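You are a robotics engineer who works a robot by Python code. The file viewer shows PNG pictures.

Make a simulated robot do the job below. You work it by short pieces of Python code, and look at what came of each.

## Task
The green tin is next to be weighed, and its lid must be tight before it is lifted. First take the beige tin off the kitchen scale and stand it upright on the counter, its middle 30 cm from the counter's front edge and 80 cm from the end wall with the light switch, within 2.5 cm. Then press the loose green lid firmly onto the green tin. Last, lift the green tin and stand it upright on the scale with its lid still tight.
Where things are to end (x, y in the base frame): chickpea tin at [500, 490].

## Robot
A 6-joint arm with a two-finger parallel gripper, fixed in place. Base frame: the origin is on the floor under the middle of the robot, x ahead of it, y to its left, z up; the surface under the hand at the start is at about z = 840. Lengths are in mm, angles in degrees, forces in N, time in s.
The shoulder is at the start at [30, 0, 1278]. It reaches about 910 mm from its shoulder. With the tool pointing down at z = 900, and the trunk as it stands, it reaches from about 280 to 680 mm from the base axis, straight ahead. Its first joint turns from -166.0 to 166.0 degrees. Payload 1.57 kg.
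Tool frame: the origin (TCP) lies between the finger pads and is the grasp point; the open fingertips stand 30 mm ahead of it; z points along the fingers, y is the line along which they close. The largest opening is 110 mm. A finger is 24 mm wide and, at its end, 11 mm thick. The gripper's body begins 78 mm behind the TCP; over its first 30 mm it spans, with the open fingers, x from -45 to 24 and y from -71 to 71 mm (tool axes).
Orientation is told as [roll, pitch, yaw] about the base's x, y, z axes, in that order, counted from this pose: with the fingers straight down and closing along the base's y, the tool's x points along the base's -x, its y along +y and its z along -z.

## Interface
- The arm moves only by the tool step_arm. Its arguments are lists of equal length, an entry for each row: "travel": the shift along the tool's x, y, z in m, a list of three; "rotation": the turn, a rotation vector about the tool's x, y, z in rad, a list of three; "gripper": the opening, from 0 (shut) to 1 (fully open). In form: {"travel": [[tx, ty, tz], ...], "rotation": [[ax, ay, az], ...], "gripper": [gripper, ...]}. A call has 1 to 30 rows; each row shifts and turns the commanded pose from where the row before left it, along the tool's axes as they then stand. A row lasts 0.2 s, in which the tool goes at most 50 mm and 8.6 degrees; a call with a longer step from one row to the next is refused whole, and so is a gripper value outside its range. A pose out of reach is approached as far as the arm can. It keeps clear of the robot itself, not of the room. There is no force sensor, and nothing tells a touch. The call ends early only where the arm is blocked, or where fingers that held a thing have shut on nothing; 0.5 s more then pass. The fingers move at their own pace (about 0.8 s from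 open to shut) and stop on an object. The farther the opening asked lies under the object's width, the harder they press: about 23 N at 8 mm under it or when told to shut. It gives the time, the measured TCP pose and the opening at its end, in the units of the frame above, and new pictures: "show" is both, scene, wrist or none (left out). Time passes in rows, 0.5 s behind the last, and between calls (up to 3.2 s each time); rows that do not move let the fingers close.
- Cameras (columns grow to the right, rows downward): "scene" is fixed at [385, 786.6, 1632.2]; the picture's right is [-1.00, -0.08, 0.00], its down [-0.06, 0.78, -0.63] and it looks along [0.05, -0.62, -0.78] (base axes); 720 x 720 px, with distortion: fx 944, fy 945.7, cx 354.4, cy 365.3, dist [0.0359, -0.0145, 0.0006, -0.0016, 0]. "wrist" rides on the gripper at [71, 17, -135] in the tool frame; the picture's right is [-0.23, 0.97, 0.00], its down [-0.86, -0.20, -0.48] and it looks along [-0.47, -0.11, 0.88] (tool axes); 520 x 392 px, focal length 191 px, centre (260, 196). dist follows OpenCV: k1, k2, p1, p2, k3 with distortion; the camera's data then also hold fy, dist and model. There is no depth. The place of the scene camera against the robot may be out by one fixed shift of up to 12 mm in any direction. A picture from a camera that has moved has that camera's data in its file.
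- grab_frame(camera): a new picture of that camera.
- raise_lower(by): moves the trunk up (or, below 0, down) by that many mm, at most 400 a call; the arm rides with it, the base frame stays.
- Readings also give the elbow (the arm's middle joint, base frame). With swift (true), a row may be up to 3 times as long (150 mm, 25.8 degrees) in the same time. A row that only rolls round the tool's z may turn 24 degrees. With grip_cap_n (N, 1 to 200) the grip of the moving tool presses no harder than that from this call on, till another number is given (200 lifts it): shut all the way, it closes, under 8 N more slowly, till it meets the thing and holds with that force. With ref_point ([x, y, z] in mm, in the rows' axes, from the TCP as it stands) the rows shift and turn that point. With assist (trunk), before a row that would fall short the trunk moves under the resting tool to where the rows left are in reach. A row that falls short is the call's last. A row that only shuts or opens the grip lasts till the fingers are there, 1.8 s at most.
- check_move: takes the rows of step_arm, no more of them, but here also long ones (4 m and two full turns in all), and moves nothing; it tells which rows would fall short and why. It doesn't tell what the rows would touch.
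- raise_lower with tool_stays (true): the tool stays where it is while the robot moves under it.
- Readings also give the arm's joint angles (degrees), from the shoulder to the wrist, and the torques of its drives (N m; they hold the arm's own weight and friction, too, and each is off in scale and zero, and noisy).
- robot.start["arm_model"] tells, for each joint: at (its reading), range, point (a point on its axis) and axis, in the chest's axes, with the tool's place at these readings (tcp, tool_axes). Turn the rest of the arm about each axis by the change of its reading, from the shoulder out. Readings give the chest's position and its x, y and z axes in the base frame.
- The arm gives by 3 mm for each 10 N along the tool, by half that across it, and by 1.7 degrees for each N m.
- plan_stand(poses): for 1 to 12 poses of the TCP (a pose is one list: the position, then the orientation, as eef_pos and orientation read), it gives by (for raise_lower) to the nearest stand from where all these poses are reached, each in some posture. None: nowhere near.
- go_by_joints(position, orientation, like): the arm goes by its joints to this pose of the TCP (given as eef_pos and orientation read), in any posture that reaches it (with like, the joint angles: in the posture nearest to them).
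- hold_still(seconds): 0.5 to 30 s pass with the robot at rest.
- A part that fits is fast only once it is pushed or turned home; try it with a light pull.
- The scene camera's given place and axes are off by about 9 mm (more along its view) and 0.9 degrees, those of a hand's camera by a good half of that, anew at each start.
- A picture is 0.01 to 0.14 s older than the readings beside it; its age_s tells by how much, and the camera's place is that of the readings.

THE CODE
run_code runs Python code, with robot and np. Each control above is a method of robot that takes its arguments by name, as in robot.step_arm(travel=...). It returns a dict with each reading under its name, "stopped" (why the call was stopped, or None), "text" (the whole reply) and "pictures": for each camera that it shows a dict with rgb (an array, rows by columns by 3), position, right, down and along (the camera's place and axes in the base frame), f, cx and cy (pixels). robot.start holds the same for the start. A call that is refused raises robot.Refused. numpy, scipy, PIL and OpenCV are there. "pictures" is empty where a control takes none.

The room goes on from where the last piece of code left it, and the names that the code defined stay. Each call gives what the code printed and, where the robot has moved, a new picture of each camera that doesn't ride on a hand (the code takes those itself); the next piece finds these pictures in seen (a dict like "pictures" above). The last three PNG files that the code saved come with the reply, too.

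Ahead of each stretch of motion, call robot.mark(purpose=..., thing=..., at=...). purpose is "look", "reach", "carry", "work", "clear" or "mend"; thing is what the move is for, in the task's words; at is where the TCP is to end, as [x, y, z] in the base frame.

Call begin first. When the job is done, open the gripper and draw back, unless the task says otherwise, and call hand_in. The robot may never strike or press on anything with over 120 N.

Request:
begin()

```text
The code runs in /workdir/runs/start0.
time: 0.0
eef_pos: [218.0, 321.3, 1148.7]
orientation: [0.0, 0.0, 0.0]
finger_gap: 109.7
joint angles: [-59.7, 15.7, 0.0, 121.0, -13.2, 50.4, 46.5]
joint torques: [-1.02, -12.37, -0.97, -6.06, -0.04, -0.08, 0.13]
elbow: [94.7, 110.0, 1597.1]
trunk travel left (down, up): [-271.0, 319.0]
chest position: [-0.7, 1.1, 1278.2]
chest axes: [[1.0, 0.0, 0.0], [0.0, 1.0, 0.0], [0.0, 0.0, 1.0]]
at 0 s; pictures: scene
```

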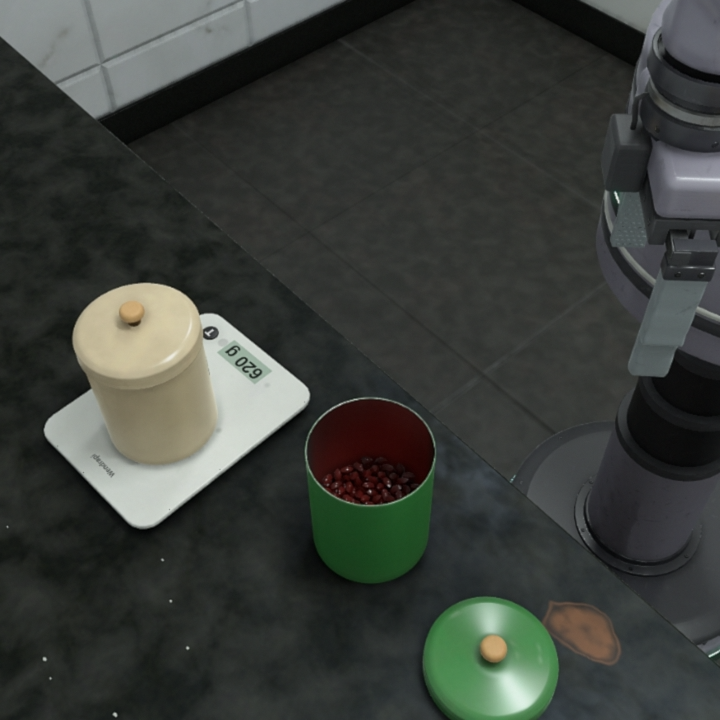

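```python
import numpy as np, cv2
from PIL import Image
s=robot.start
for k,v in s.items():
    if k not in('pictures',): print(k, v)
a=robot.grab_frame(camera='scene'); b=robot.grab_frame(camera='wrist')
for r in (a,b):
    for c,p in r['pictures'].items():
        print(c,{k:v for k,v in p.items() if k!='rgb'})
S0=a['pictures']['scene']; W0=b['pictures']['wrist']
Image.fromarray(S0['rgb']).resize((1440,1440),Image.LANCZOS).save('s0.png')
Image.fromarray(W0['rgb']).resize((1560,1176),Image.LANCZOS).save('w0.png')
```

```text
stopped None
text time: 0.0
eef_pos: [218.0, 321.3, 1148.7]
orientation: [0.0, 0.0, 0.0]
finger_gap: 109.7
joint angles: [-59.7, 15.7, 0.0, 121.0, -13.2, 50.4, 46.5]
joint torques: [-1.02, -12.37, -0.97, -6.06, -0.04, -0.08, 0.13]
elbow: [94.7, 110.0, 1597.1]
trunk travel left (down, up): [-271.0, 319.0]
chest position: [-0.7, 1.1, 1278.2]
chest axes: [[1.0, 0.0, 0.0], [0.0, 1.0, 0.0], [0.0, 0.0, 1.0]]
time 0.0
eef_pos [218.0, 321.3, 1148.7]
orientation [0.0, 0.0, 0.0]
finger_gap 109.7
joint angles [-59.7, 15.7, 0.0, 121.0, -13.2, 50.4, 46.5]
joint torques [-1.02, -12.37, -0.97, -6.06, -0.04, -0.08, 0.13]
elbow [94.7, 110.0, 1597.1]
trunk travel left (down, up) [-271.0, 319.0]
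chest position [-0.7, 1.1, 1278.2]
chest axes [[1.0, 0.0, 0.0], [0.0, 1.0, 0.0], [0.0, 0.0, 1.0]]
arm_model {'at': [-59.7, 15.75, 0.0, 121.0, -13.24, 50.37, 46.46], 'range': [[-164.0, 164.0], [-84.0, 118.0], [0.0, 0.0], [2.0, 147.0], [-164.0, 164.0], [-164.0, 164.0], [-172.0, 172.0]], 'point': [[30.0, 0.0, -161.9], [30.0, 0.0, 0.0], [44.1, 24.1, 99.1], [94.7, 110.8, 320.4], [143.2, 193.7, 271.6], [217.7, 321.1, 114.7], [217.7, 321.1, 44.7]], 'axis': [[0.0, 0.0, -1.0], [-0.8634, 0.5046, 0.0], [0.0, 0.0, 0.0], [-0.8634, 0.5046, 0.0], [0.3457, 0.5916, -0.7284], [-0.6277, 0.5965, -0.5002], [0.0, 0.0, -1.0]], 'slides': [False, False, False, False, False, False, False], 'tcp': [217.7, 321.1, -128.3], 'tool_axes': [[-1.0, 0.0, 0.0], [0.0, 1.0, 0.0], [0.0, 0.0, -1.0]]}
scene {'position': array([ 385. ,  786.6, 1632.2]), 'right': array([-0.9967, -0.0816,  0.    ]), 'down': array([-0.0636,  0.7771, -0.6261]), 'along': array([ 0.0511, -0.6241, -0.7797]), 'f': 944.0, 'cx': 354.4, 'cy': 365.3, 'fy': 945.7, 'dist': array([ 0.0359, -0.0145,  0.0006, -0.0016,  0.    ]), 'model': 'radial', 'age_s': 0.045}
wrist {'position': array([ 147.3,  339.5, 1286.7]), 'right': array([2.284e-01, 9.735e-01, 5.000e-04]), 'down': array([ 0.8549, -0.2008,  0.4784]), 'along': array([ 0.4658, -0.1089, -0.8782]), 'f': 190.7, 'cx': 260.0, 'cy': 196.0, 'age_s': 0.046}
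at 0 s; pictures: s0.png, w0.png
```

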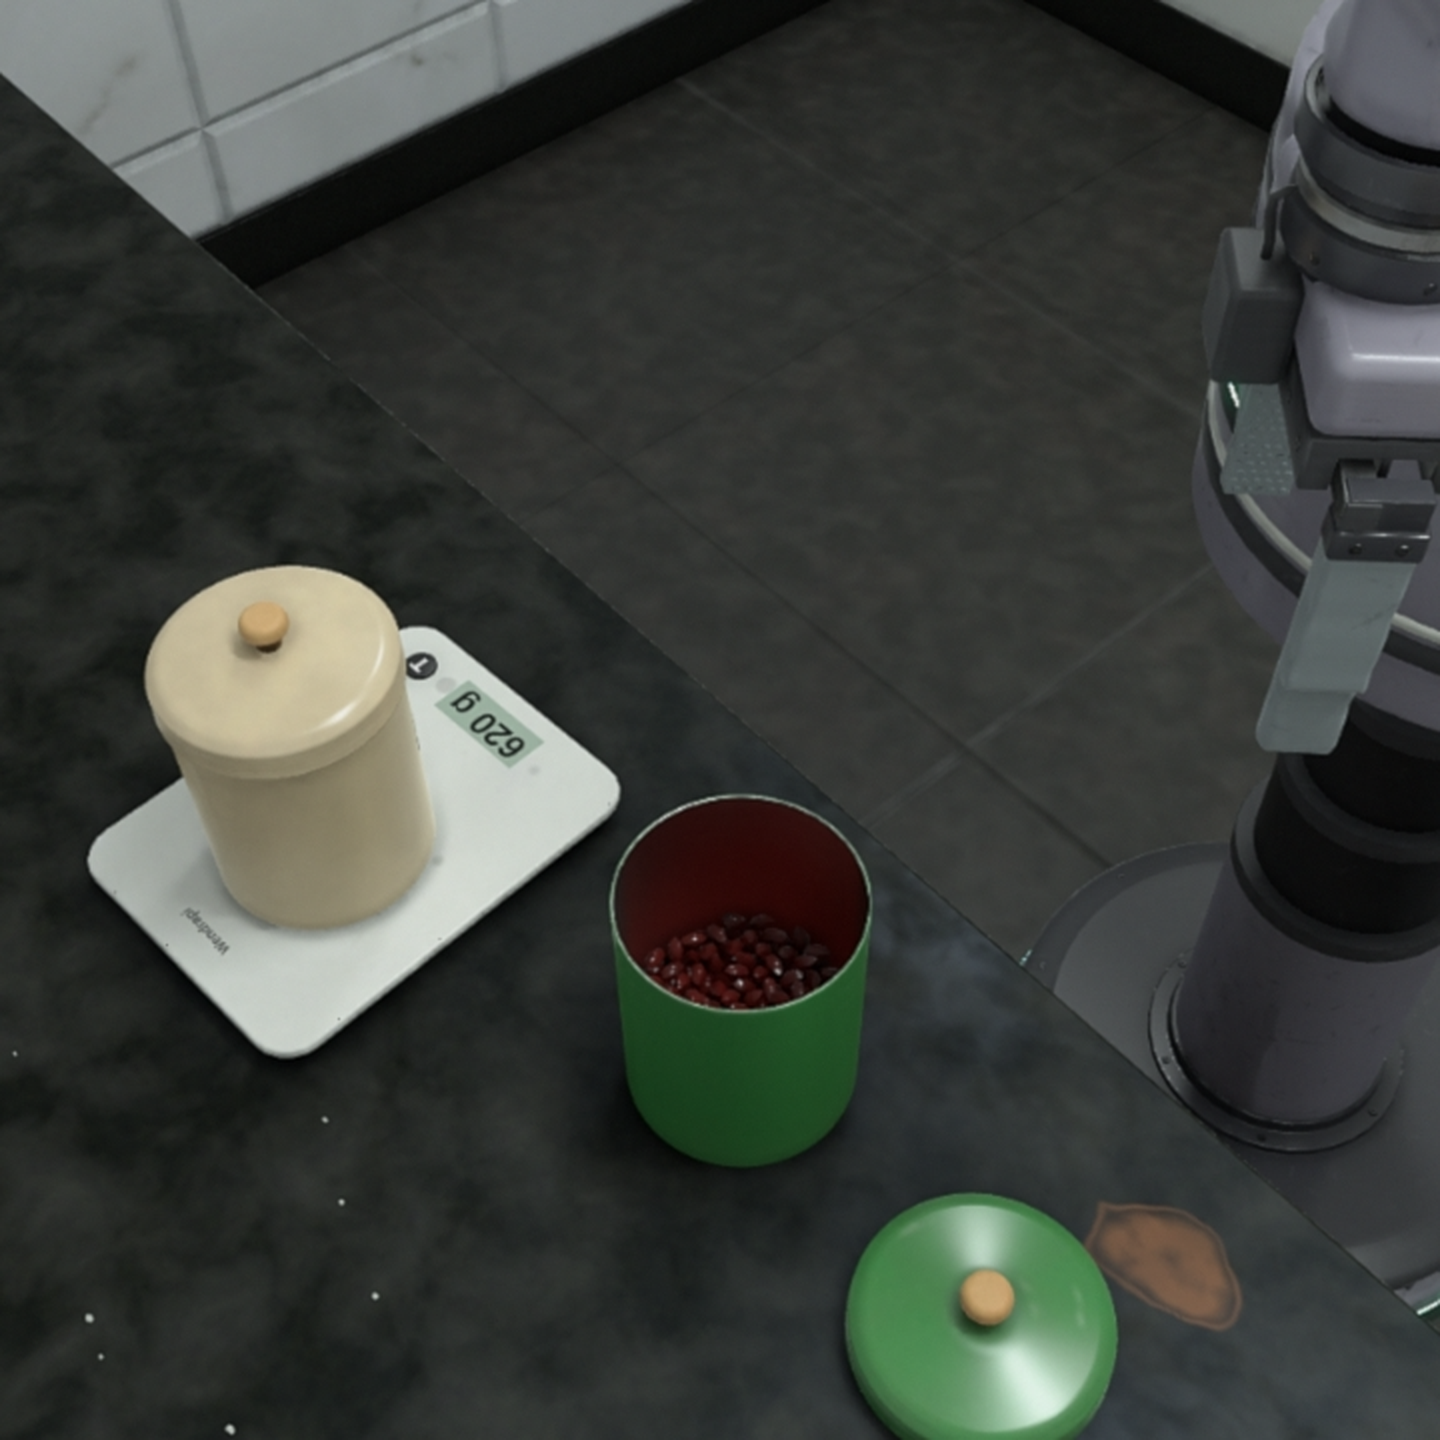

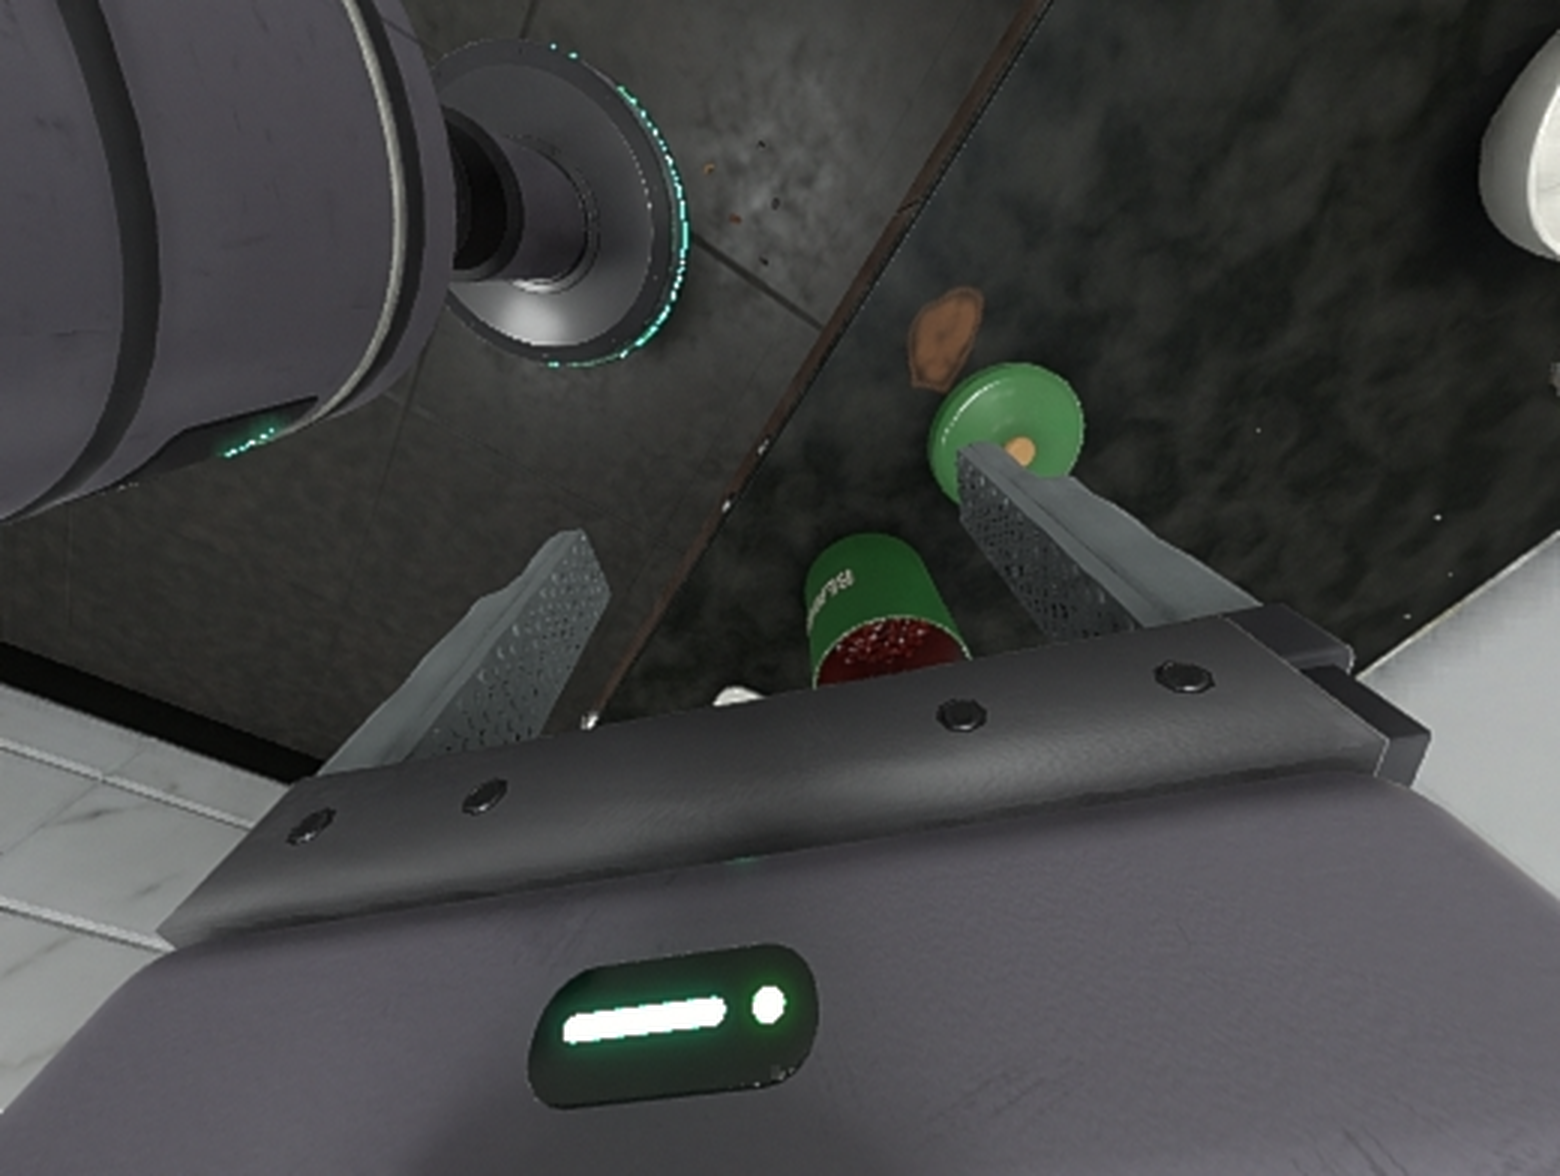

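```python
from scipy.spatial.transform import Rotation as Rot
from scipy.optimize import least_squares
def camR(c): 
    M=np.array([c['right'],c['down'],c['along']],float)
    U,_,Vt=np.linalg.svd(M); return U@Vt
def KD(c):
    K=np.array([[c['f'],0,c['cx']],[0,c.get('fy',c['f']),c['cy']],[0,0,1.]]); D=np.array(c.get('dist',np.zeros(5)),float); return K,D
def ray(c,uv):
    K,D=KD(c); uv=np.array(uv,float).reshape(-1,1,2)
    n=cv2.undistortPoints(uv,K,D).reshape(-1,2)
    d=np.c_[n,np.ones(len(n))]@camR(c); return d/np.linalg.norm(d,axis=1,keepdims=True)
def onz(c,uv,z):
    d=ray(c,uv); p=np.array(c['position']); return p+d*((z-p[2])/d[:,2:3])
def proj(c,P):
    K,D=KD(c); Q=(np.array(P,float).reshape(-1,3)-c['position'])@camR(c).T
    return cv2.projectPoints(Q,np.zeros(3),np.zeros(3),K,D)[0].reshape(-1,2)
def tri(obs):
    A=np.zeros((3,3));b=np.zeros(3)
    for c,uv in obs:
        d=ray(c,uv)[0];M=np.eye(3)-np.outer(d,d);A+=M;b+=M@c['position']
    X=np.linalg.solve(A,b); return X,[np.round(proj(c,X)[0]-uv,1) for c,uv in obs]
np.set_printoptions(precision=2,suppress=True,linewidth=160)
def crop(c,box,s,name,gamma=1.0):
    im=c['rgb'] if isinstance(c,dict) else c
    if gamma!=1: im=(255*(im/255.)**gamma).astype(np.uint8)
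    Image.fromarray(im).crop(box).resize(((box[2]-box[0])*s,(box[3]-box[1])*s),Image.BICUBIC).save(name)
print('scale',onz(S0,[(42,430),(143,533),(314,398),(212,310)],858))
print('edge',onz(S0,[(0,37),(130,146),(360,358),(520,490),(715,662)],840))
print('edge w',onz(W0,np.array([(1053,0),(830,350),(600,715)])/3,840))
print('lid knob',tri([(S0,(493.5,648)),(W0,(1019/3,451/3))]))
print('crumb',onz(S0,[(187.5,648),(44.5,659),(115,714.5),(162,559.5),(170.5,601)],840))
print('crumb w',onz(W0,np.array([(1438,517),(1259,430),(1408,616)])/3,840))
print('target px',proj(S0,[[500,490,840]]),proj(W0,[[500,490,840]]))
print('green bottom front',onz(S0,[(371,583)],840))
for z in (950,960,970,980,990):
    P=onz(S0,[(305,452),(436,452),(370,397.5),(370,505)],z); print(z,P.mean(0),np.linalg.norm(P[0]-P[1]),np.linalg.norm(P[2]-P[3]),P[3])
crop(S0,(30,270,330,540),5,'a.png'); crop(S0,(280,380,640,720),4,'b.png'); crop(W0,(240,80,400,240),8,'c.png')
```

```text
scale [[737.86 274.07 858.  ]
 [612.92 379.09 858.  ]
 [473.43 213.   858.  ]
 [598.48 101.96 858.  ]]
edge [[1007.61 -422.67  840.  ]
 [ 761.14 -191.69  840.  ]
 [ 431.69  141.96  840.  ]
 [ 263.74  294.04  840.  ]
 [ 102.83  450.9   840.  ]]
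edge w [[ 48.2  522.83 840.  ]
 [201.27 364.28 840.  ]
 [485.01  73.51 840.  ]]
lid knob (array([293.87, 476.84, 887.63]), [array([3.8, 2.8]), array([-0.8,  1.7])])
crumb [[555.04 476.06 840.  ]
 [674.8  494.83 840.  ]
 [603.48 536.23 840.  ]
 [594.73 395.14 840.  ]
 [578.57 434.62 840.  ]]
crumb w [[444.04 833.3  840.  ]
 [333.5  676.43 840.  ]
 [543.88 836.27 840.  ]]
target px [[248.19 668.77]] [[340.09 216.34]]
green bottom front [[401.22 403.16 840.  ]]
950 [408.35 333.34 950.  ] 113.04524400008131 110.87151835302848 [404.73 387.09 950.  ]
960 [408.01 339.99 960.  ] 111.38817504669402 109.24631286559038 [404.44 392.94 960.  ]
970 [407.67 346.63 970.  ] 109.73110609330674 107.62110737815236 [404.15 398.8  970.  ]
980 [407.33 353.27 980.  ] 108.07403713991944 105.99590189071421 [403.86 404.65 980.  ]
990 [406.98 359.92 990.  ] 106.41696818653216 104.37069640327607 [403.57 410.51 990.  ]
at 0 s; pictures: a.png, b.png, c.png
```

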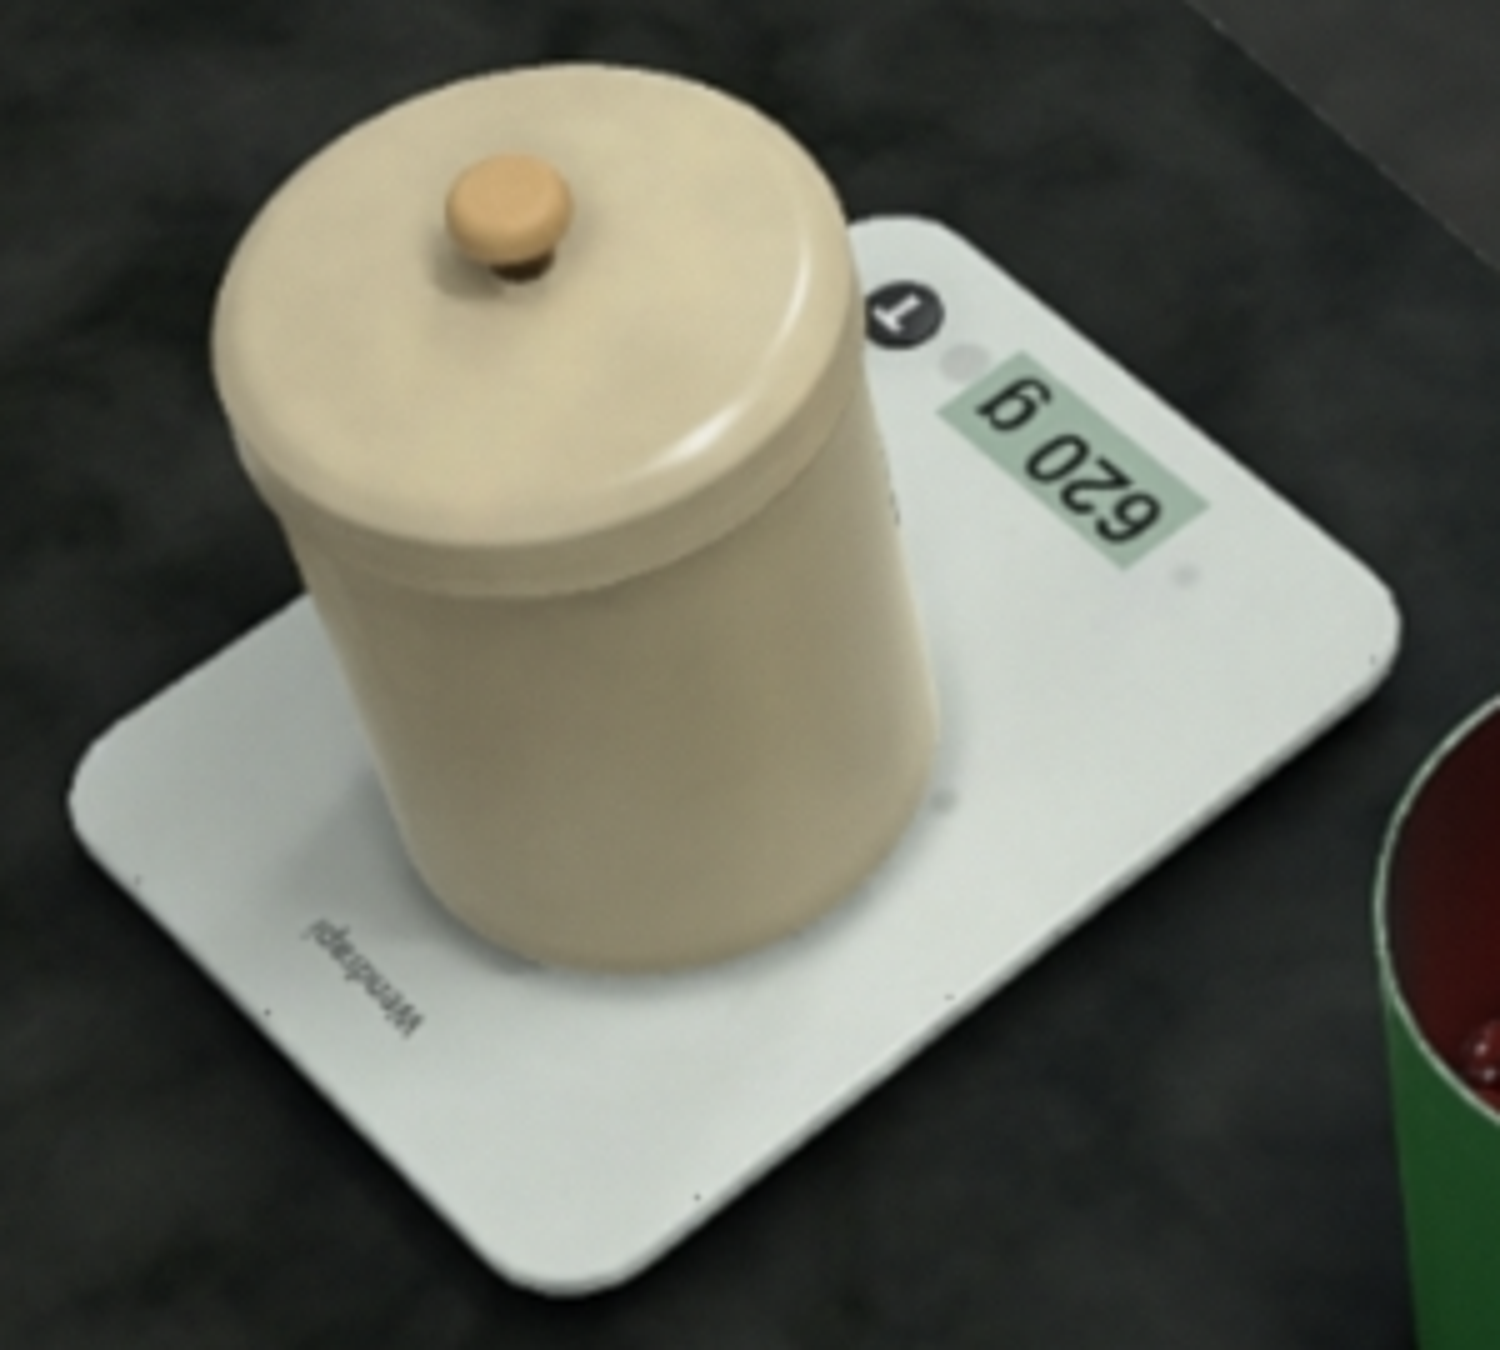

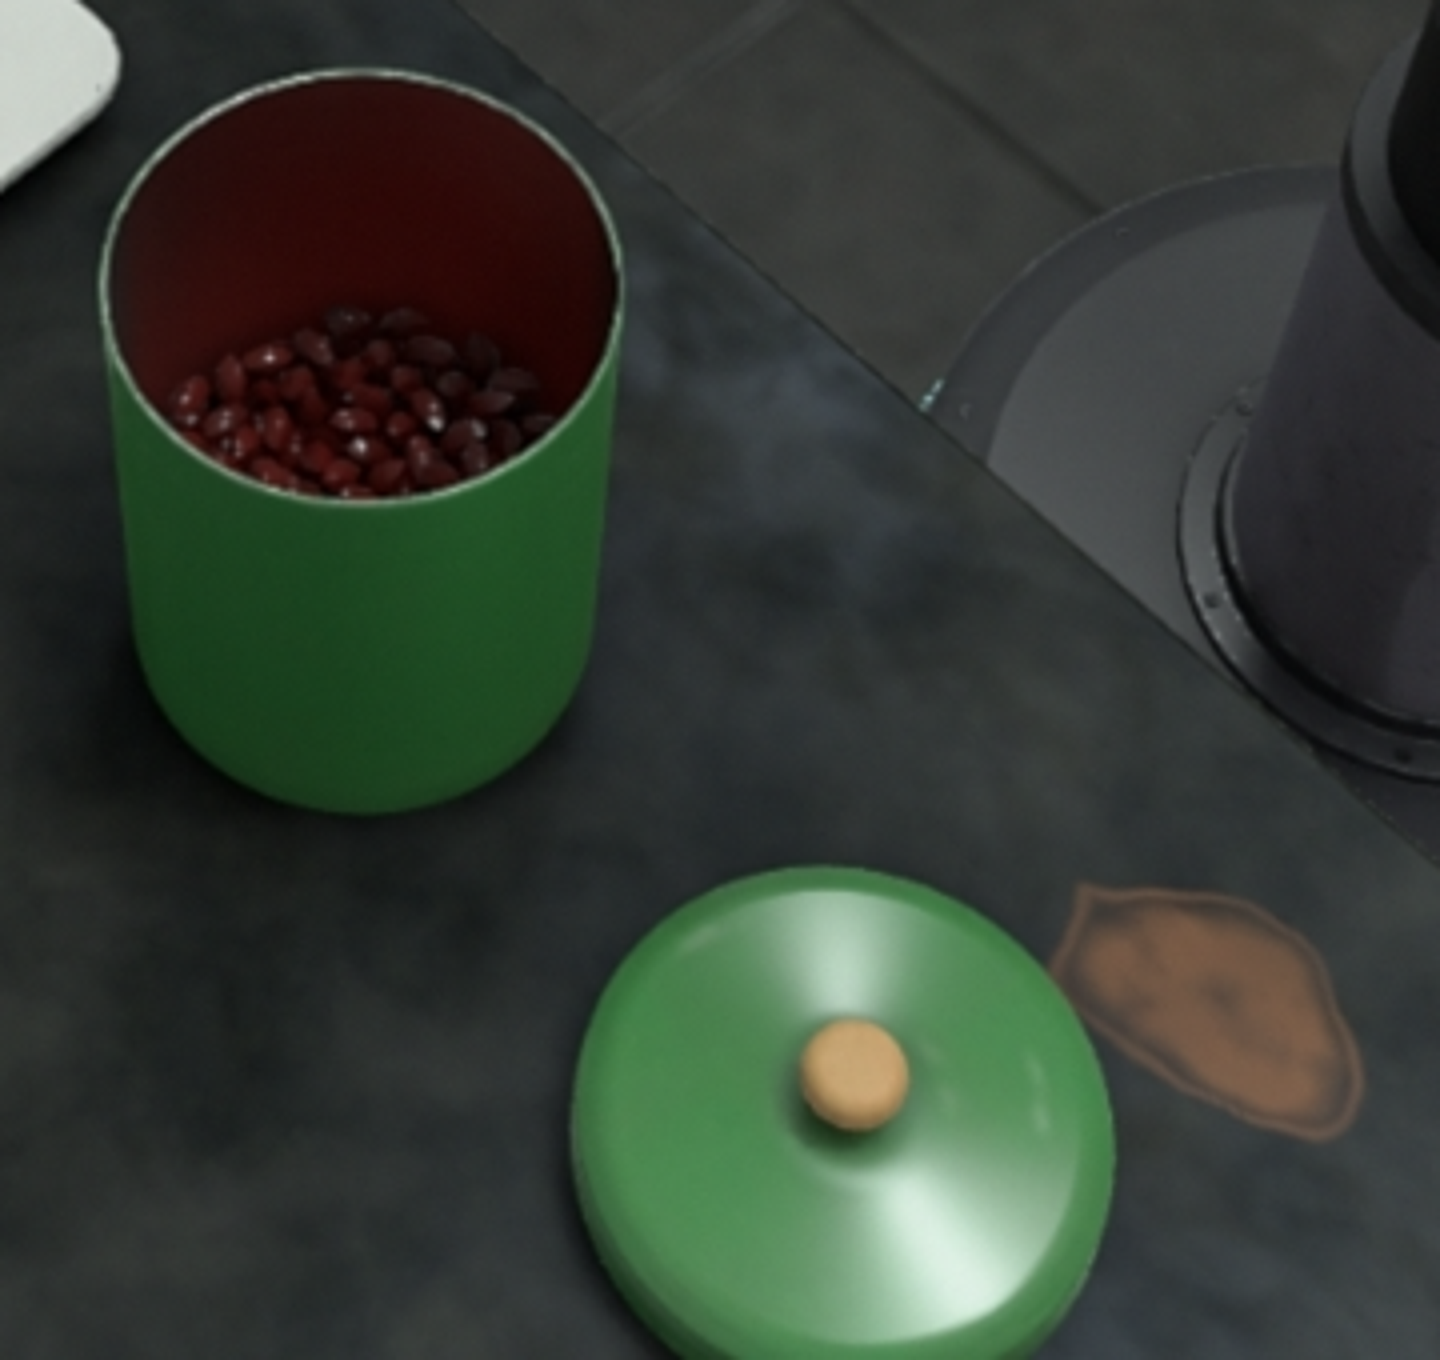

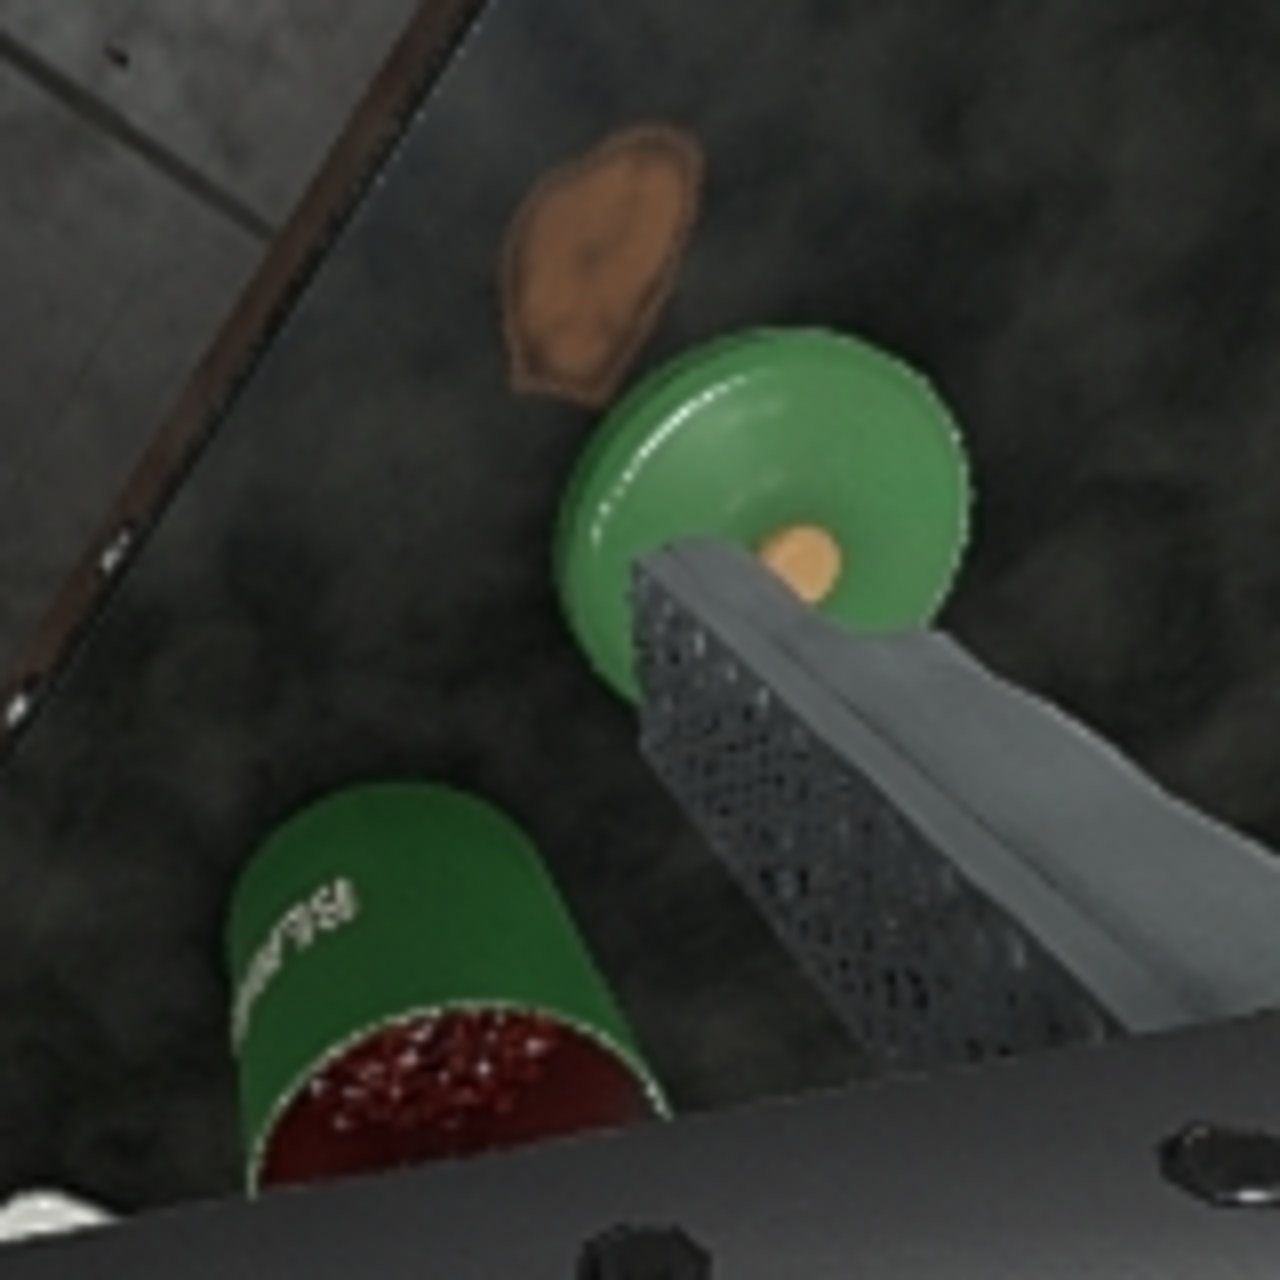

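```python
from scipy.ndimage import map_coordinates
from PIL import ImageDraw
def circ(x,y,z,r,n=180):
    t=np.linspace(0,2*np.pi,n,endpoint=False); return np.c_[x+r*np.cos(t),y+r*np.sin(t),np.full(n,z)]
def fitc(c,uv,z):
    P=onz(c,uv,z)[:,:2]
    r=least_squares(lambda p:np.linalg.norm(P-p[:2],axis=1)-p[2],[*P.mean(0),50]); return r.x,np.std(r.fun)
A=lambda L:np.array(L)/5+[30,270]-0.5
bb=A([(420,870),(470,925),(550,962),(640,974),(740,957),(830,905),(900,830),(937,745)])
for z in(850,858,866): print('beige bottom',z,fitc(S0,bb,z))
sk=A([(380,578),(450,596),(520,597),(600,585),(700,545),(780,488),(840,410),(290,525)])
for z in(970,980,990,1000): print('beige skirt',z,fitc(S0,sk,z))
for z in(1010,1020,1030,1040): print('knob',z,onz(S0,A([(509,208)]),z),np.linalg.norm(np.diff(onz(S0,A([(446,212),(573,204)]),z),axis=0)))
B=lambda L:np.array(L)/4+[280,380]-0.5
gb=B([(140,660),(175,730),(250,790),(365,814),(480,790),(555,725),(590,650)])
print('green bottom',fitc(S0,gb,840))
print(robot.plan_stand(poses=[[620,265,1035,0,0,0],[620,265,1120,0,0,0],[500,490,1010,0,0,0],[500,490,1080,0,0,0],[294,477,900,0,0,0],[407,353,1020,0,0,0]]))
print(robot.plan_stand(poses=[[640,275,1035,0,0,0],[515,505,1005,0,0,0],[585,410,1060,0,0,0]]))
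```

```text
beige bottom 850 (array([624.32, 245.62,  54.13]), np.float64(0.4827930977783617))
beige bottom 858 (array([621.87, 251.16,  53.57]), np.float64(0.4778553008182496))
beige bottom 866 (array([619.42, 256.69,  53.02]), np.float64(0.4729175038580831))
beige skirt 970 (array([628.13, 242.56,  56.84]), np.float64(0.24355743467074237))
beige skirt 980 (array([624.45, 250.78,  55.98]), np.float64(0.23987943052288374))
beige skirt 990 (array([620.78, 259.  ,  55.12]), np.float64(0.2362014263750543))
beige skirt 1000 (array([617.11, 267.21,  54.26]), np.float64(0.23252342222718622))
knob 1010 [[ 627.18  243.53 1010.  ]] 22.126953621759885
knob 1020 [[ 623.28  252.26 1020.  ]] 21.771329166251064
knob 1030 [[ 619.39  260.99 1030.  ]] 21.41570471074217
knob 1040 [[ 615.5   269.72 1040.  ]] 21.060080255233256
green bottom (array([405.84, 349.4 ,  54.46]), np.float64(0.271796280435465))
{'stopped': None, 'text': 'by: None', 'by': None, 'pictures': {}}
{'stopped': None, 'text': 'by: None', 'by': None, 'pictures': {}}
at 0 s; pictures: scene
```

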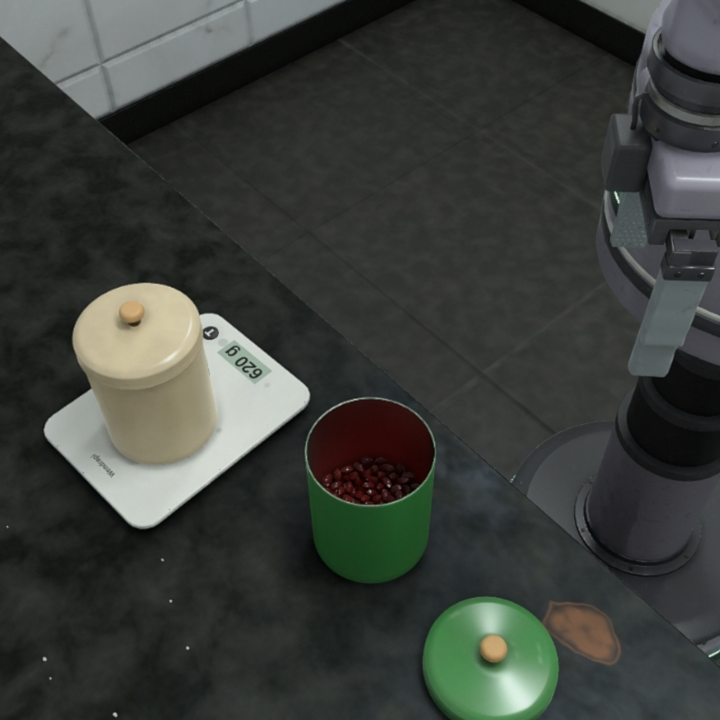

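```python
AM=robot.start['arm_model']
R0=np.diag([-1.,1,-1])
def o2R(o): return Rot.from_euler('xyz',o,degrees=True).as_matrix()@R0
def R2o(R): return Rot.from_matrix(R@R0.T).as_euler('xyz',degrees=True)
def fk(q,chest=(-0.7,1.1,1278.2),full=False):
    R=np.eye(3);t=np.zeros(3);ax=[];pt=[]
    for i in range(7):
        a=np.array(AM['axis'][i],float);p=np.array(AM['point'][i],float)
        ax.append(R@a);pt.append(R@p+t+chest)
        if not a.any(): continue
        Ri=Rot.from_rotvec(a/np.linalg.norm(a)*np.radians(q[i]-AM['at'][i])).as_matrix()
        t=t+R@(p-Ri@p);R=R@Ri
    P=R@AM['tcp']+t+chest;RT=R@np.array(AM['tool_axes']).T
    return (P,RT,np.array(ax),np.array(pt)) if full else (P,RT)
def ik(P,R,q0,chest=(-0.7,1.1,1278.2)):
    idx=[0,1,3,4,5,6];rg=np.array(AM['range'])[idx]
    def f(x):
        q=np.zeros(7);q[idx]=x;p,r=fk(q,chest);return np.r_[p-P,300*Rot.from_matrix(r@R.T).as_rotvec()]
    r=least_squares(f,np.clip(np.array(q0)[idx],rg[:,0]+.01,rg[:,1]-.01),bounds=(rg[:,0],rg[:,1]));q=np.zeros(7);q[idx]=r.x;return q,np.linalg.norm(r.fun)
q0=robot.start['joint angles']
for p in [[623,252,1035],[623,252,1100],[500,490,1015],[500,490,1060],[490,480,1015],[294,477,900],[407,353,1020]]:
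    print(p,robot.plan_stand(poses=[p+[0,0,0]])['by'],ik(np.array(p),R0,q0))
pts=np.array(AM['point']);print(np.linalg.norm(pts[3]-pts[1]),np.linalg.norm(pts[5]-pts[3]))
```

```text
[623, 252, 1035] None (array([-22.92,  70.59,   0.  ,  40.48, -23.36,  81.61,  -0.45]), np.float64(3.3007193099974114e-13))
[623, 252, 1100] None (array([-22.92,  66.  ,   0.  ,  38.04, -26.81,  90.57,  -3.89]), np.float64(6.318425617823674e-13))
[500, 490, 1015] None (array([-46.09,  85.65,   0.  ,  12.65, -29.16,  96.25,  16.93]), np.float64(11.637766760712841))
[500, 490, 1060] None (array([-46.09,  81.82,   0.  ,  12.65, -31.41, 101.35,  14.68]), np.float64(11.753330941909377))
[490, 480, 1015] None (array([-46.12,  85.67,   0.  ,  12.65, -29.91,  97.98,  16.2 ]), np.float64(0.6512730927435082))
[294, 477, 900] -100.0 (array([-60.92,  66.95,   0.  ,  77.35, -10.72,  41.45,  50.2 ]), np.float64(2.447046154173074e-13))
[407, 353, 1020] 0.0 (array([-42.98,  48.47,   0.  ,  90.6 , -12.45,  47.62,  30.53]), np.float64(1.5111747239274848e-12))
345.13604563997654 318.85354004620996
at 0 s; pictures: scene
```

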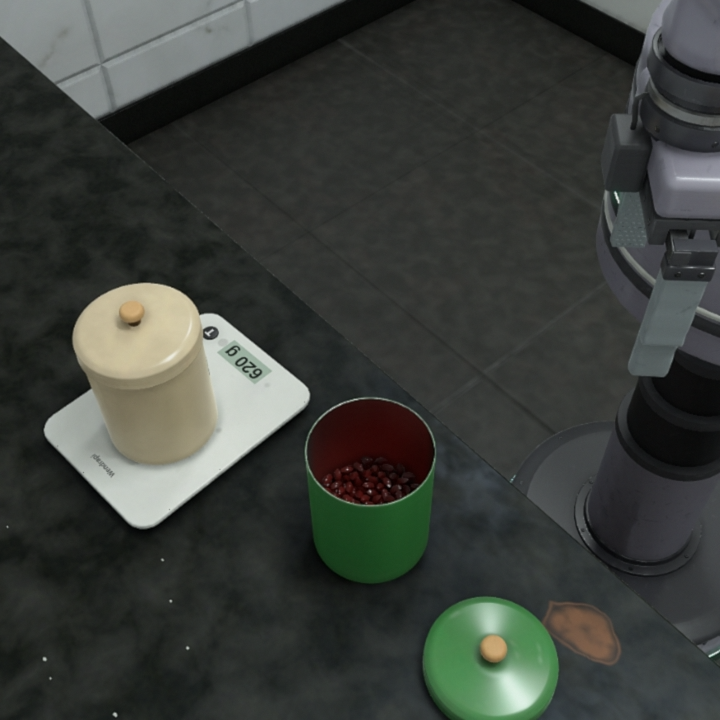

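```python
from scipy.spatial.transform import Slerp
def rows(poses,start):
    P,R=start;T=[];W=[]
    for p,r in poses:
        T.append((R.T@(np.array(p)-P)/1000).tolist());W.append(Rot.from_matrix(R.T@r).as_rotvec().tolist());P,R=np.array(p,float),r
    return T,W
CMD=(np.array(robot.start['eef_pos'],float),o2R(robot.start['orientation']))
def check(wps):
    T,W=rows([(p,o2R(o)) for p,o in wps],CMD)
    return robot.check_move(travel=T,rotation=W,gripper=[1]*len(T))['text']
print(o2R([0,-18,35]))
for lean in (10,15,20,25):
    o=[0,-lean,35]
    print(lean,[robot.plan_stand(poses=[p+o])['by'] for p in [[618,248,1035],[618,248,1100],[495,486,1015],[495,486,1080],[290,474,900],[403,350,1020]]])
    print([ik(np.array(p),o2R(o),q0)[0] for p in [[618,248,1035],[495,486,1015],[290,474,900]]])
o=[0,-18,35];o2=[0,0,30]
print(check([([618,248,1100],o),([618,248,1035],o),([618,248,1070],o),([495,486,1060],o),([495,486,1015],o),([495,486,1080],o),([294,477,1060],o2),([294,477,900],o2),([294,477,1060],o2),([407,353,1060],o2),([407,353,1000],o2),([407,353,1070],o2),([620,250,1070],o2),([620,250,1035],o2),([620,250,1100],o2)]))
```

```text
[[-0.78 -0.57  0.25]
 [-0.55  0.82  0.18]
 [-0.31  0.   -0.95]]
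10 [0.0, 0.0, None, None, 0.0, 0.0]
[array([-21.9 ,  59.47,   0.  ,  64.52, -11.18,  54.01, -29.37]), array([-46.91,  68.8 ,   0.  ,  48.72, -19.21,  61.69,  -3.34]), array([-63.26,  62.86,   0.  ,  89.26, -19.92,  22.67,  35.56])]
15 [0.0, 0.0, 0.0, 0.0, 0.0, 0.0]
[array([-21.43,  56.4 ,   0.  ,  71.97,  -5.43,  43.19, -28.92]), array([-47.31,  64.58,   0.  ,  58.61, -17.6 ,  49.17,   2.49]), array([-64.42,  61.86,   0.  ,  93.67, -37.01,  15.55,  57.04])]
20 [0.0, 0.0, 0.0, 0.0, 0.0, 0.0]
[array([-20.95,  54.01,   0.  ,  78.46,   1.62,  32.96, -30.51]), array([-47.72,  61.51,   0.  ,  66.54, -17.77,  37.89,   9.  ]), array([-65.64,  61.35,   0.  ,  97.55, -73.01,  12.35,  95.58])]
25 [0.0, 0.0, 0.0, 0.0, 0.0, 0.0]
[array([-20.44,  52.23,   0.  ,  84.19,  12.02,  23.36, -36.04]), array([-48.16,  59.26,   0.  ,  73.22, -20.8 ,  27.44,  17.7 ]), array([ -66.9 ,   61.34,    0.  ,  100.91, -110.21,   15.55,  132.26])]
every row is in reach
at 0 s; pictures: scene
```

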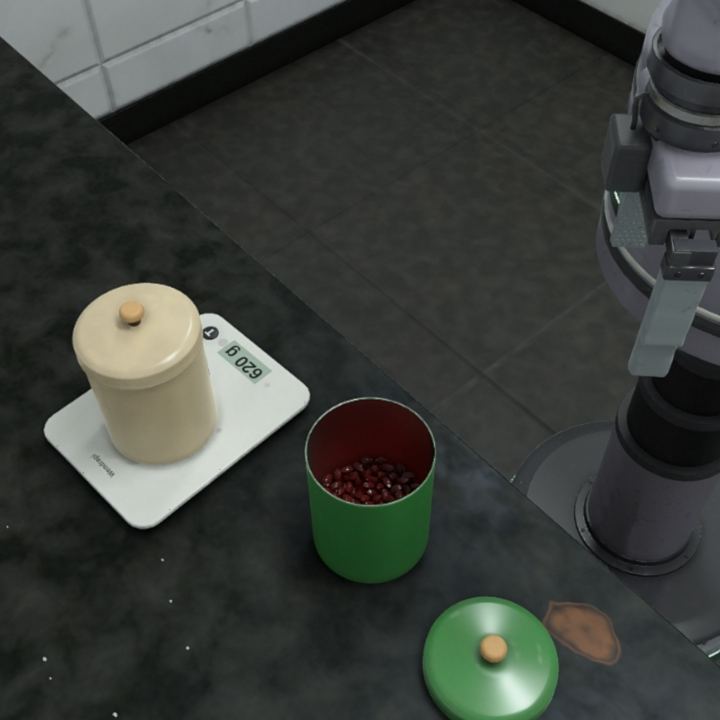

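```python
LOG=[]
GRIP=1.0
def path(wps,v=40,w=7,blend=0,nmin=1):
    # wps: list of (pos, R); smooth, eased path from the commanded pose
    Ps=[CMD[0]]+[np.array(p,float) for p,_ in wps];Rs=[CMD[1]]+[r for _,r in wps]
    cost=[max(np.linalg.norm(Ps[i+1]-Ps[i])/v,np.degrees(Rot.from_matrix(Rs[i].T@Rs[i+1]).magnitude())/w,1e-6) for i in range(len(wps))]
    S=np.r_[0,np.cumsum(cost)];sl=Slerp(S,Rot.from_matrix(Rs));Ps=np.array(Ps)
    n=max(nmin,1)
    while True:
        wt=np.minimum(1,np.minimum(np.arange(1,n+1),np.arange(n,0,-1))/3.)
        if wt.sum()>=S[-1]: break
        n+=1
    ss=np.minimum(np.cumsum(wt)/wt.sum()*S[-1],S[-1])
    f=lambda s:np.array([np.interp(s,S,Ps[:,k]) for k in range(3)])
    out=[]
    for s_ in ss:
        b=min(blend/v,s_,S[-1]-s_)
        out.append((f(np.linspace(s_-b,s_+b,21)).mean(1),sl(s_).as_matrix()))
    return out
def run(poses,grip=None,show='both',**kw):
    global CMD,GRIP
    T,W=rows(poses,CMD);n=len(T)
    g=[GRIP]*n if grip is None else (list(grip) if hasattr(grip,'__len__') else [grip]*n)
    r=robot.step_arm(travel=T,rotation=W,gripper=[float(x) for x in g],show=show,**kw)
    CMD=(np.array(poses[-1][0]),poses[-1][1]);GRIP=g[-1];LOG.append(r)
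    print('#',len(LOG)-1,'rows',n,'stopped',r['stopped'],'cmd',CMD[0],R2o(CMD[1]));print(r['text']);return r
def showW(r,name='w.png',s=3):
    im=Image.fromarray(r['pictures']['wrist']['rgb']);im.resize((im.width*s,im.height*s),Image.BICUBIC).save(name)
robot.mark(purpose='reach',thing='beige tin',at=[618,249,1036])
r=run(path([([440,285,1135],o2R([0,-9,20]))]))
S1,W1=r['pictures']['scene'],r['pictures']['wrist'];showW(r)
```

```text
# 0 rows 8 stopped None cmd [ 440.  285. 1135.] [ 0. -9. 20.]
time: 2.1
eef_pos: [439.7, 285.0, 1135.5]
orientation: [0.1, -8.7, 19.8]
finger_gap: 109.7
joint angles: [-35.9, 29.7, 0.0, 101.6, -15.7, 46.9, 6.2]
joint torques: [-1.28, -17.45, -0.11, -6.37, -0.2, -0.22, 0.12]
elbow: [190.3, 117.6, 1558.3]
joints allow a turn about the tool's z of: [160.0, -180.0]
trunk travel left (down, up): [-271.0, 319.0]
chest position: [-0.6, 1.1, 1278.2]
chest axes: [[1.0, 0.0, -0.0001], [0.0, 1.0, 0.0], [0.0001, 0.0, 1.0]]
at 2 s; pictures: scene, w.png
```

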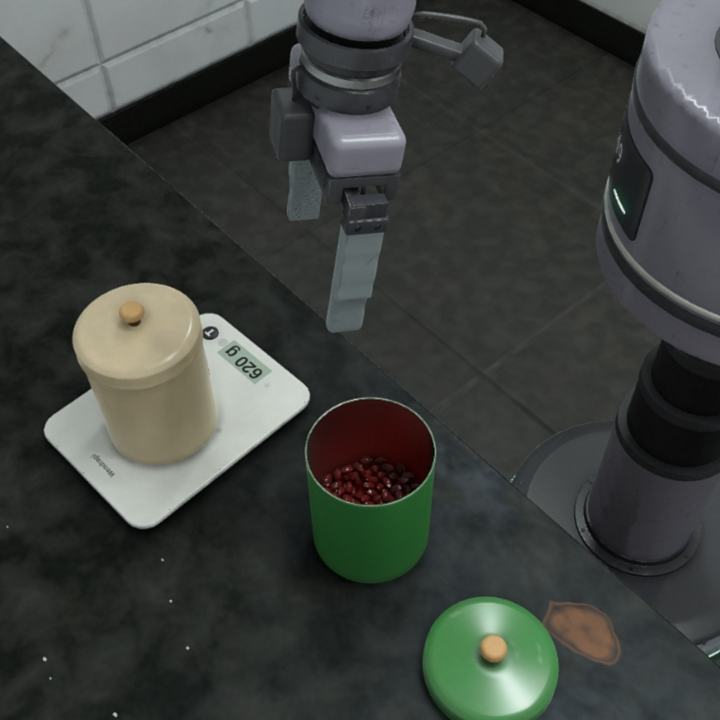

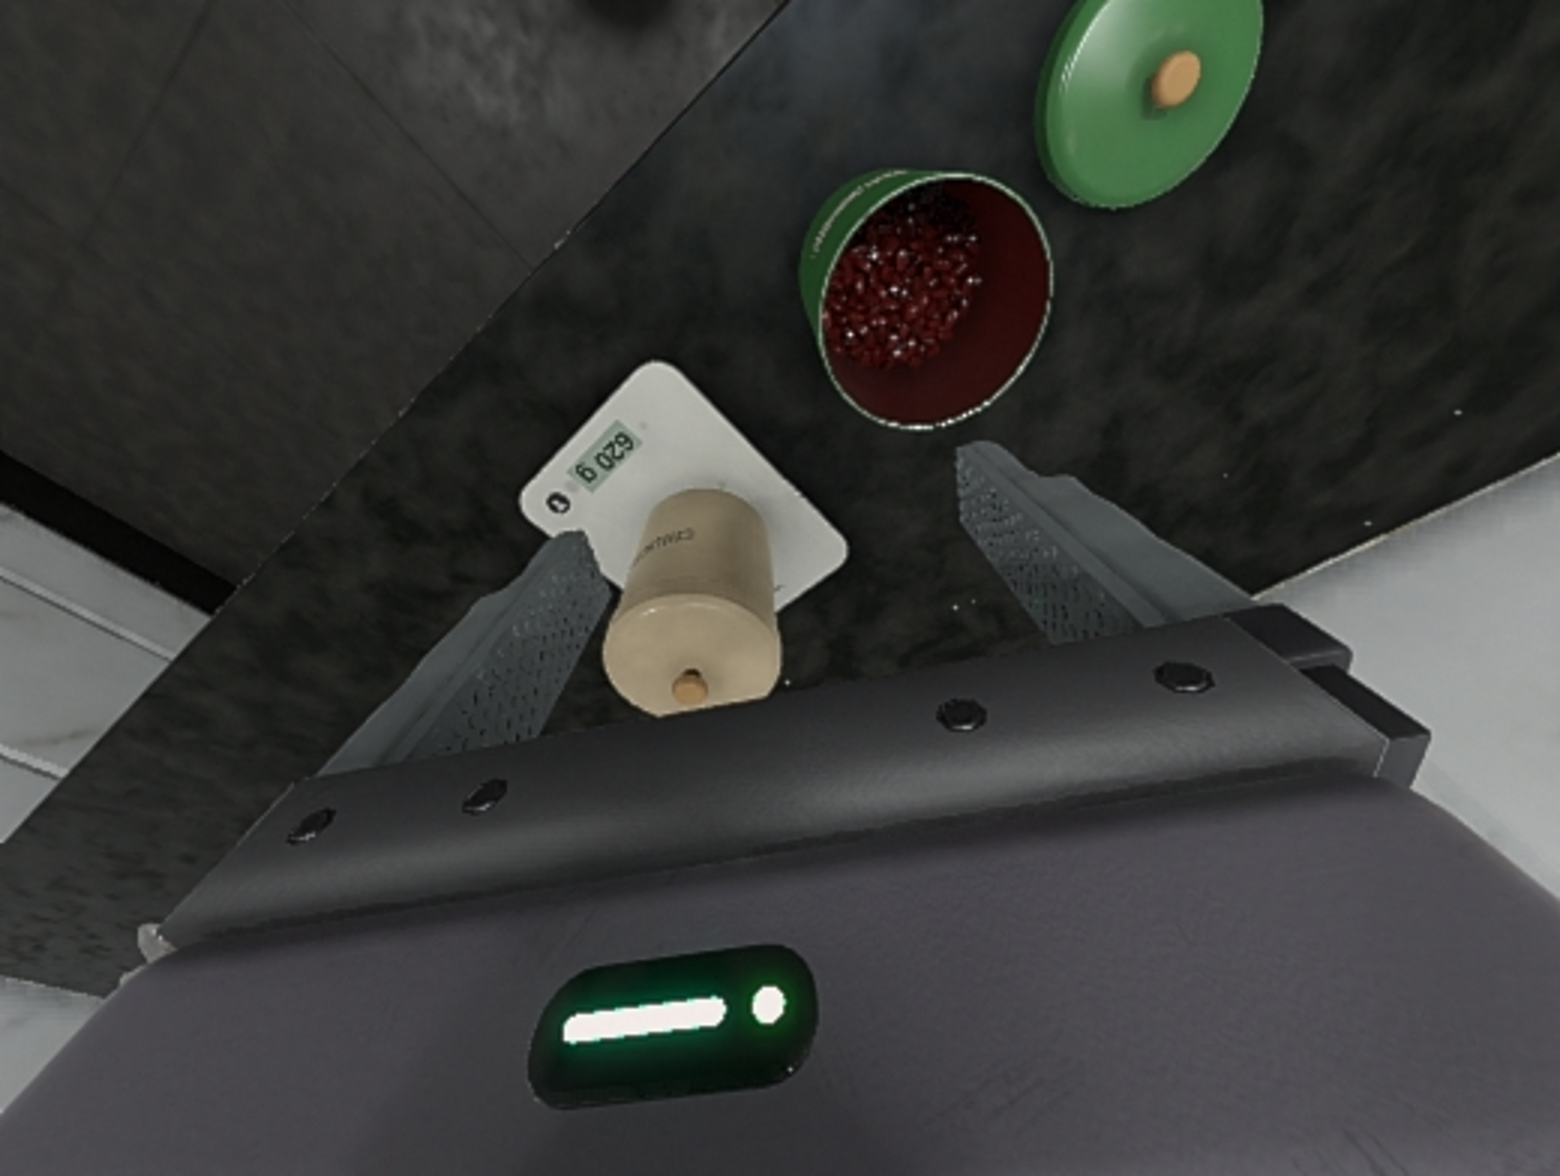

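```python
def snap(cam,n=4):
    L=[robot.grab_frame(camera=cam) for _ in range(n)]
    c=dict(L[-1]['pictures'][cam]);c['rgb']=np.mean([l['pictures'][cam]['rgb'] for l in L],0).round().astype(np.uint8)
    c['reply']={k:v for k,v in L[-1].items() if k!='pictures'}
    return c
W1b=snap('wrist');S1b=snap('scene');print(W1b['reply']);print(W1['position'],W1b['position'],W1['along'],W1b['along'])
print('beige knob',tri([(S0,A([(509,208)])[0]),(W1b,np.array((690,690))/3-.5)]))
print('lid knob',tri([(S0,B([(856,1075)])[0]),(W1b,np.array((1176,79))/3-.5)]))
print('lid knob ww',tri([(W0,np.array((800/8+240,565/8+80))-.5),(W1b,np.array((1176,79))/3-.5)]))
crop(W1b,(160,110,340,250),8,'a.png');crop(W1b,(255,0,435,190),8,'b.png');crop(S1b,(260,140,420,350),7,'c.png',0.7)
```

```text
{'stopped': None, 'text': 'taken', 'taken': ''}
[ 348.1  270.3 1259.9] [ 348.1  270.3 1259.9] [ 0.59  0.1  -0.8 ] [ 0.59  0.1  -0.8 ]
beige knob (array([ 621.49,  251.87, 1012.86]), [array([3.6, 5.3]), array([-1.7,  2.5])])
lid knob (array([294.34, 474.94, 888.12]), [array([ 3.2, -0. ]), array([-1. ,  2.3])])
lid knob ww (array([291.24, 478.84, 883.15]), [array([-0.5, -0.1]), array([0.6, 0.4])])
at 2 s; pictures: a.png, b.png, c.png
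```

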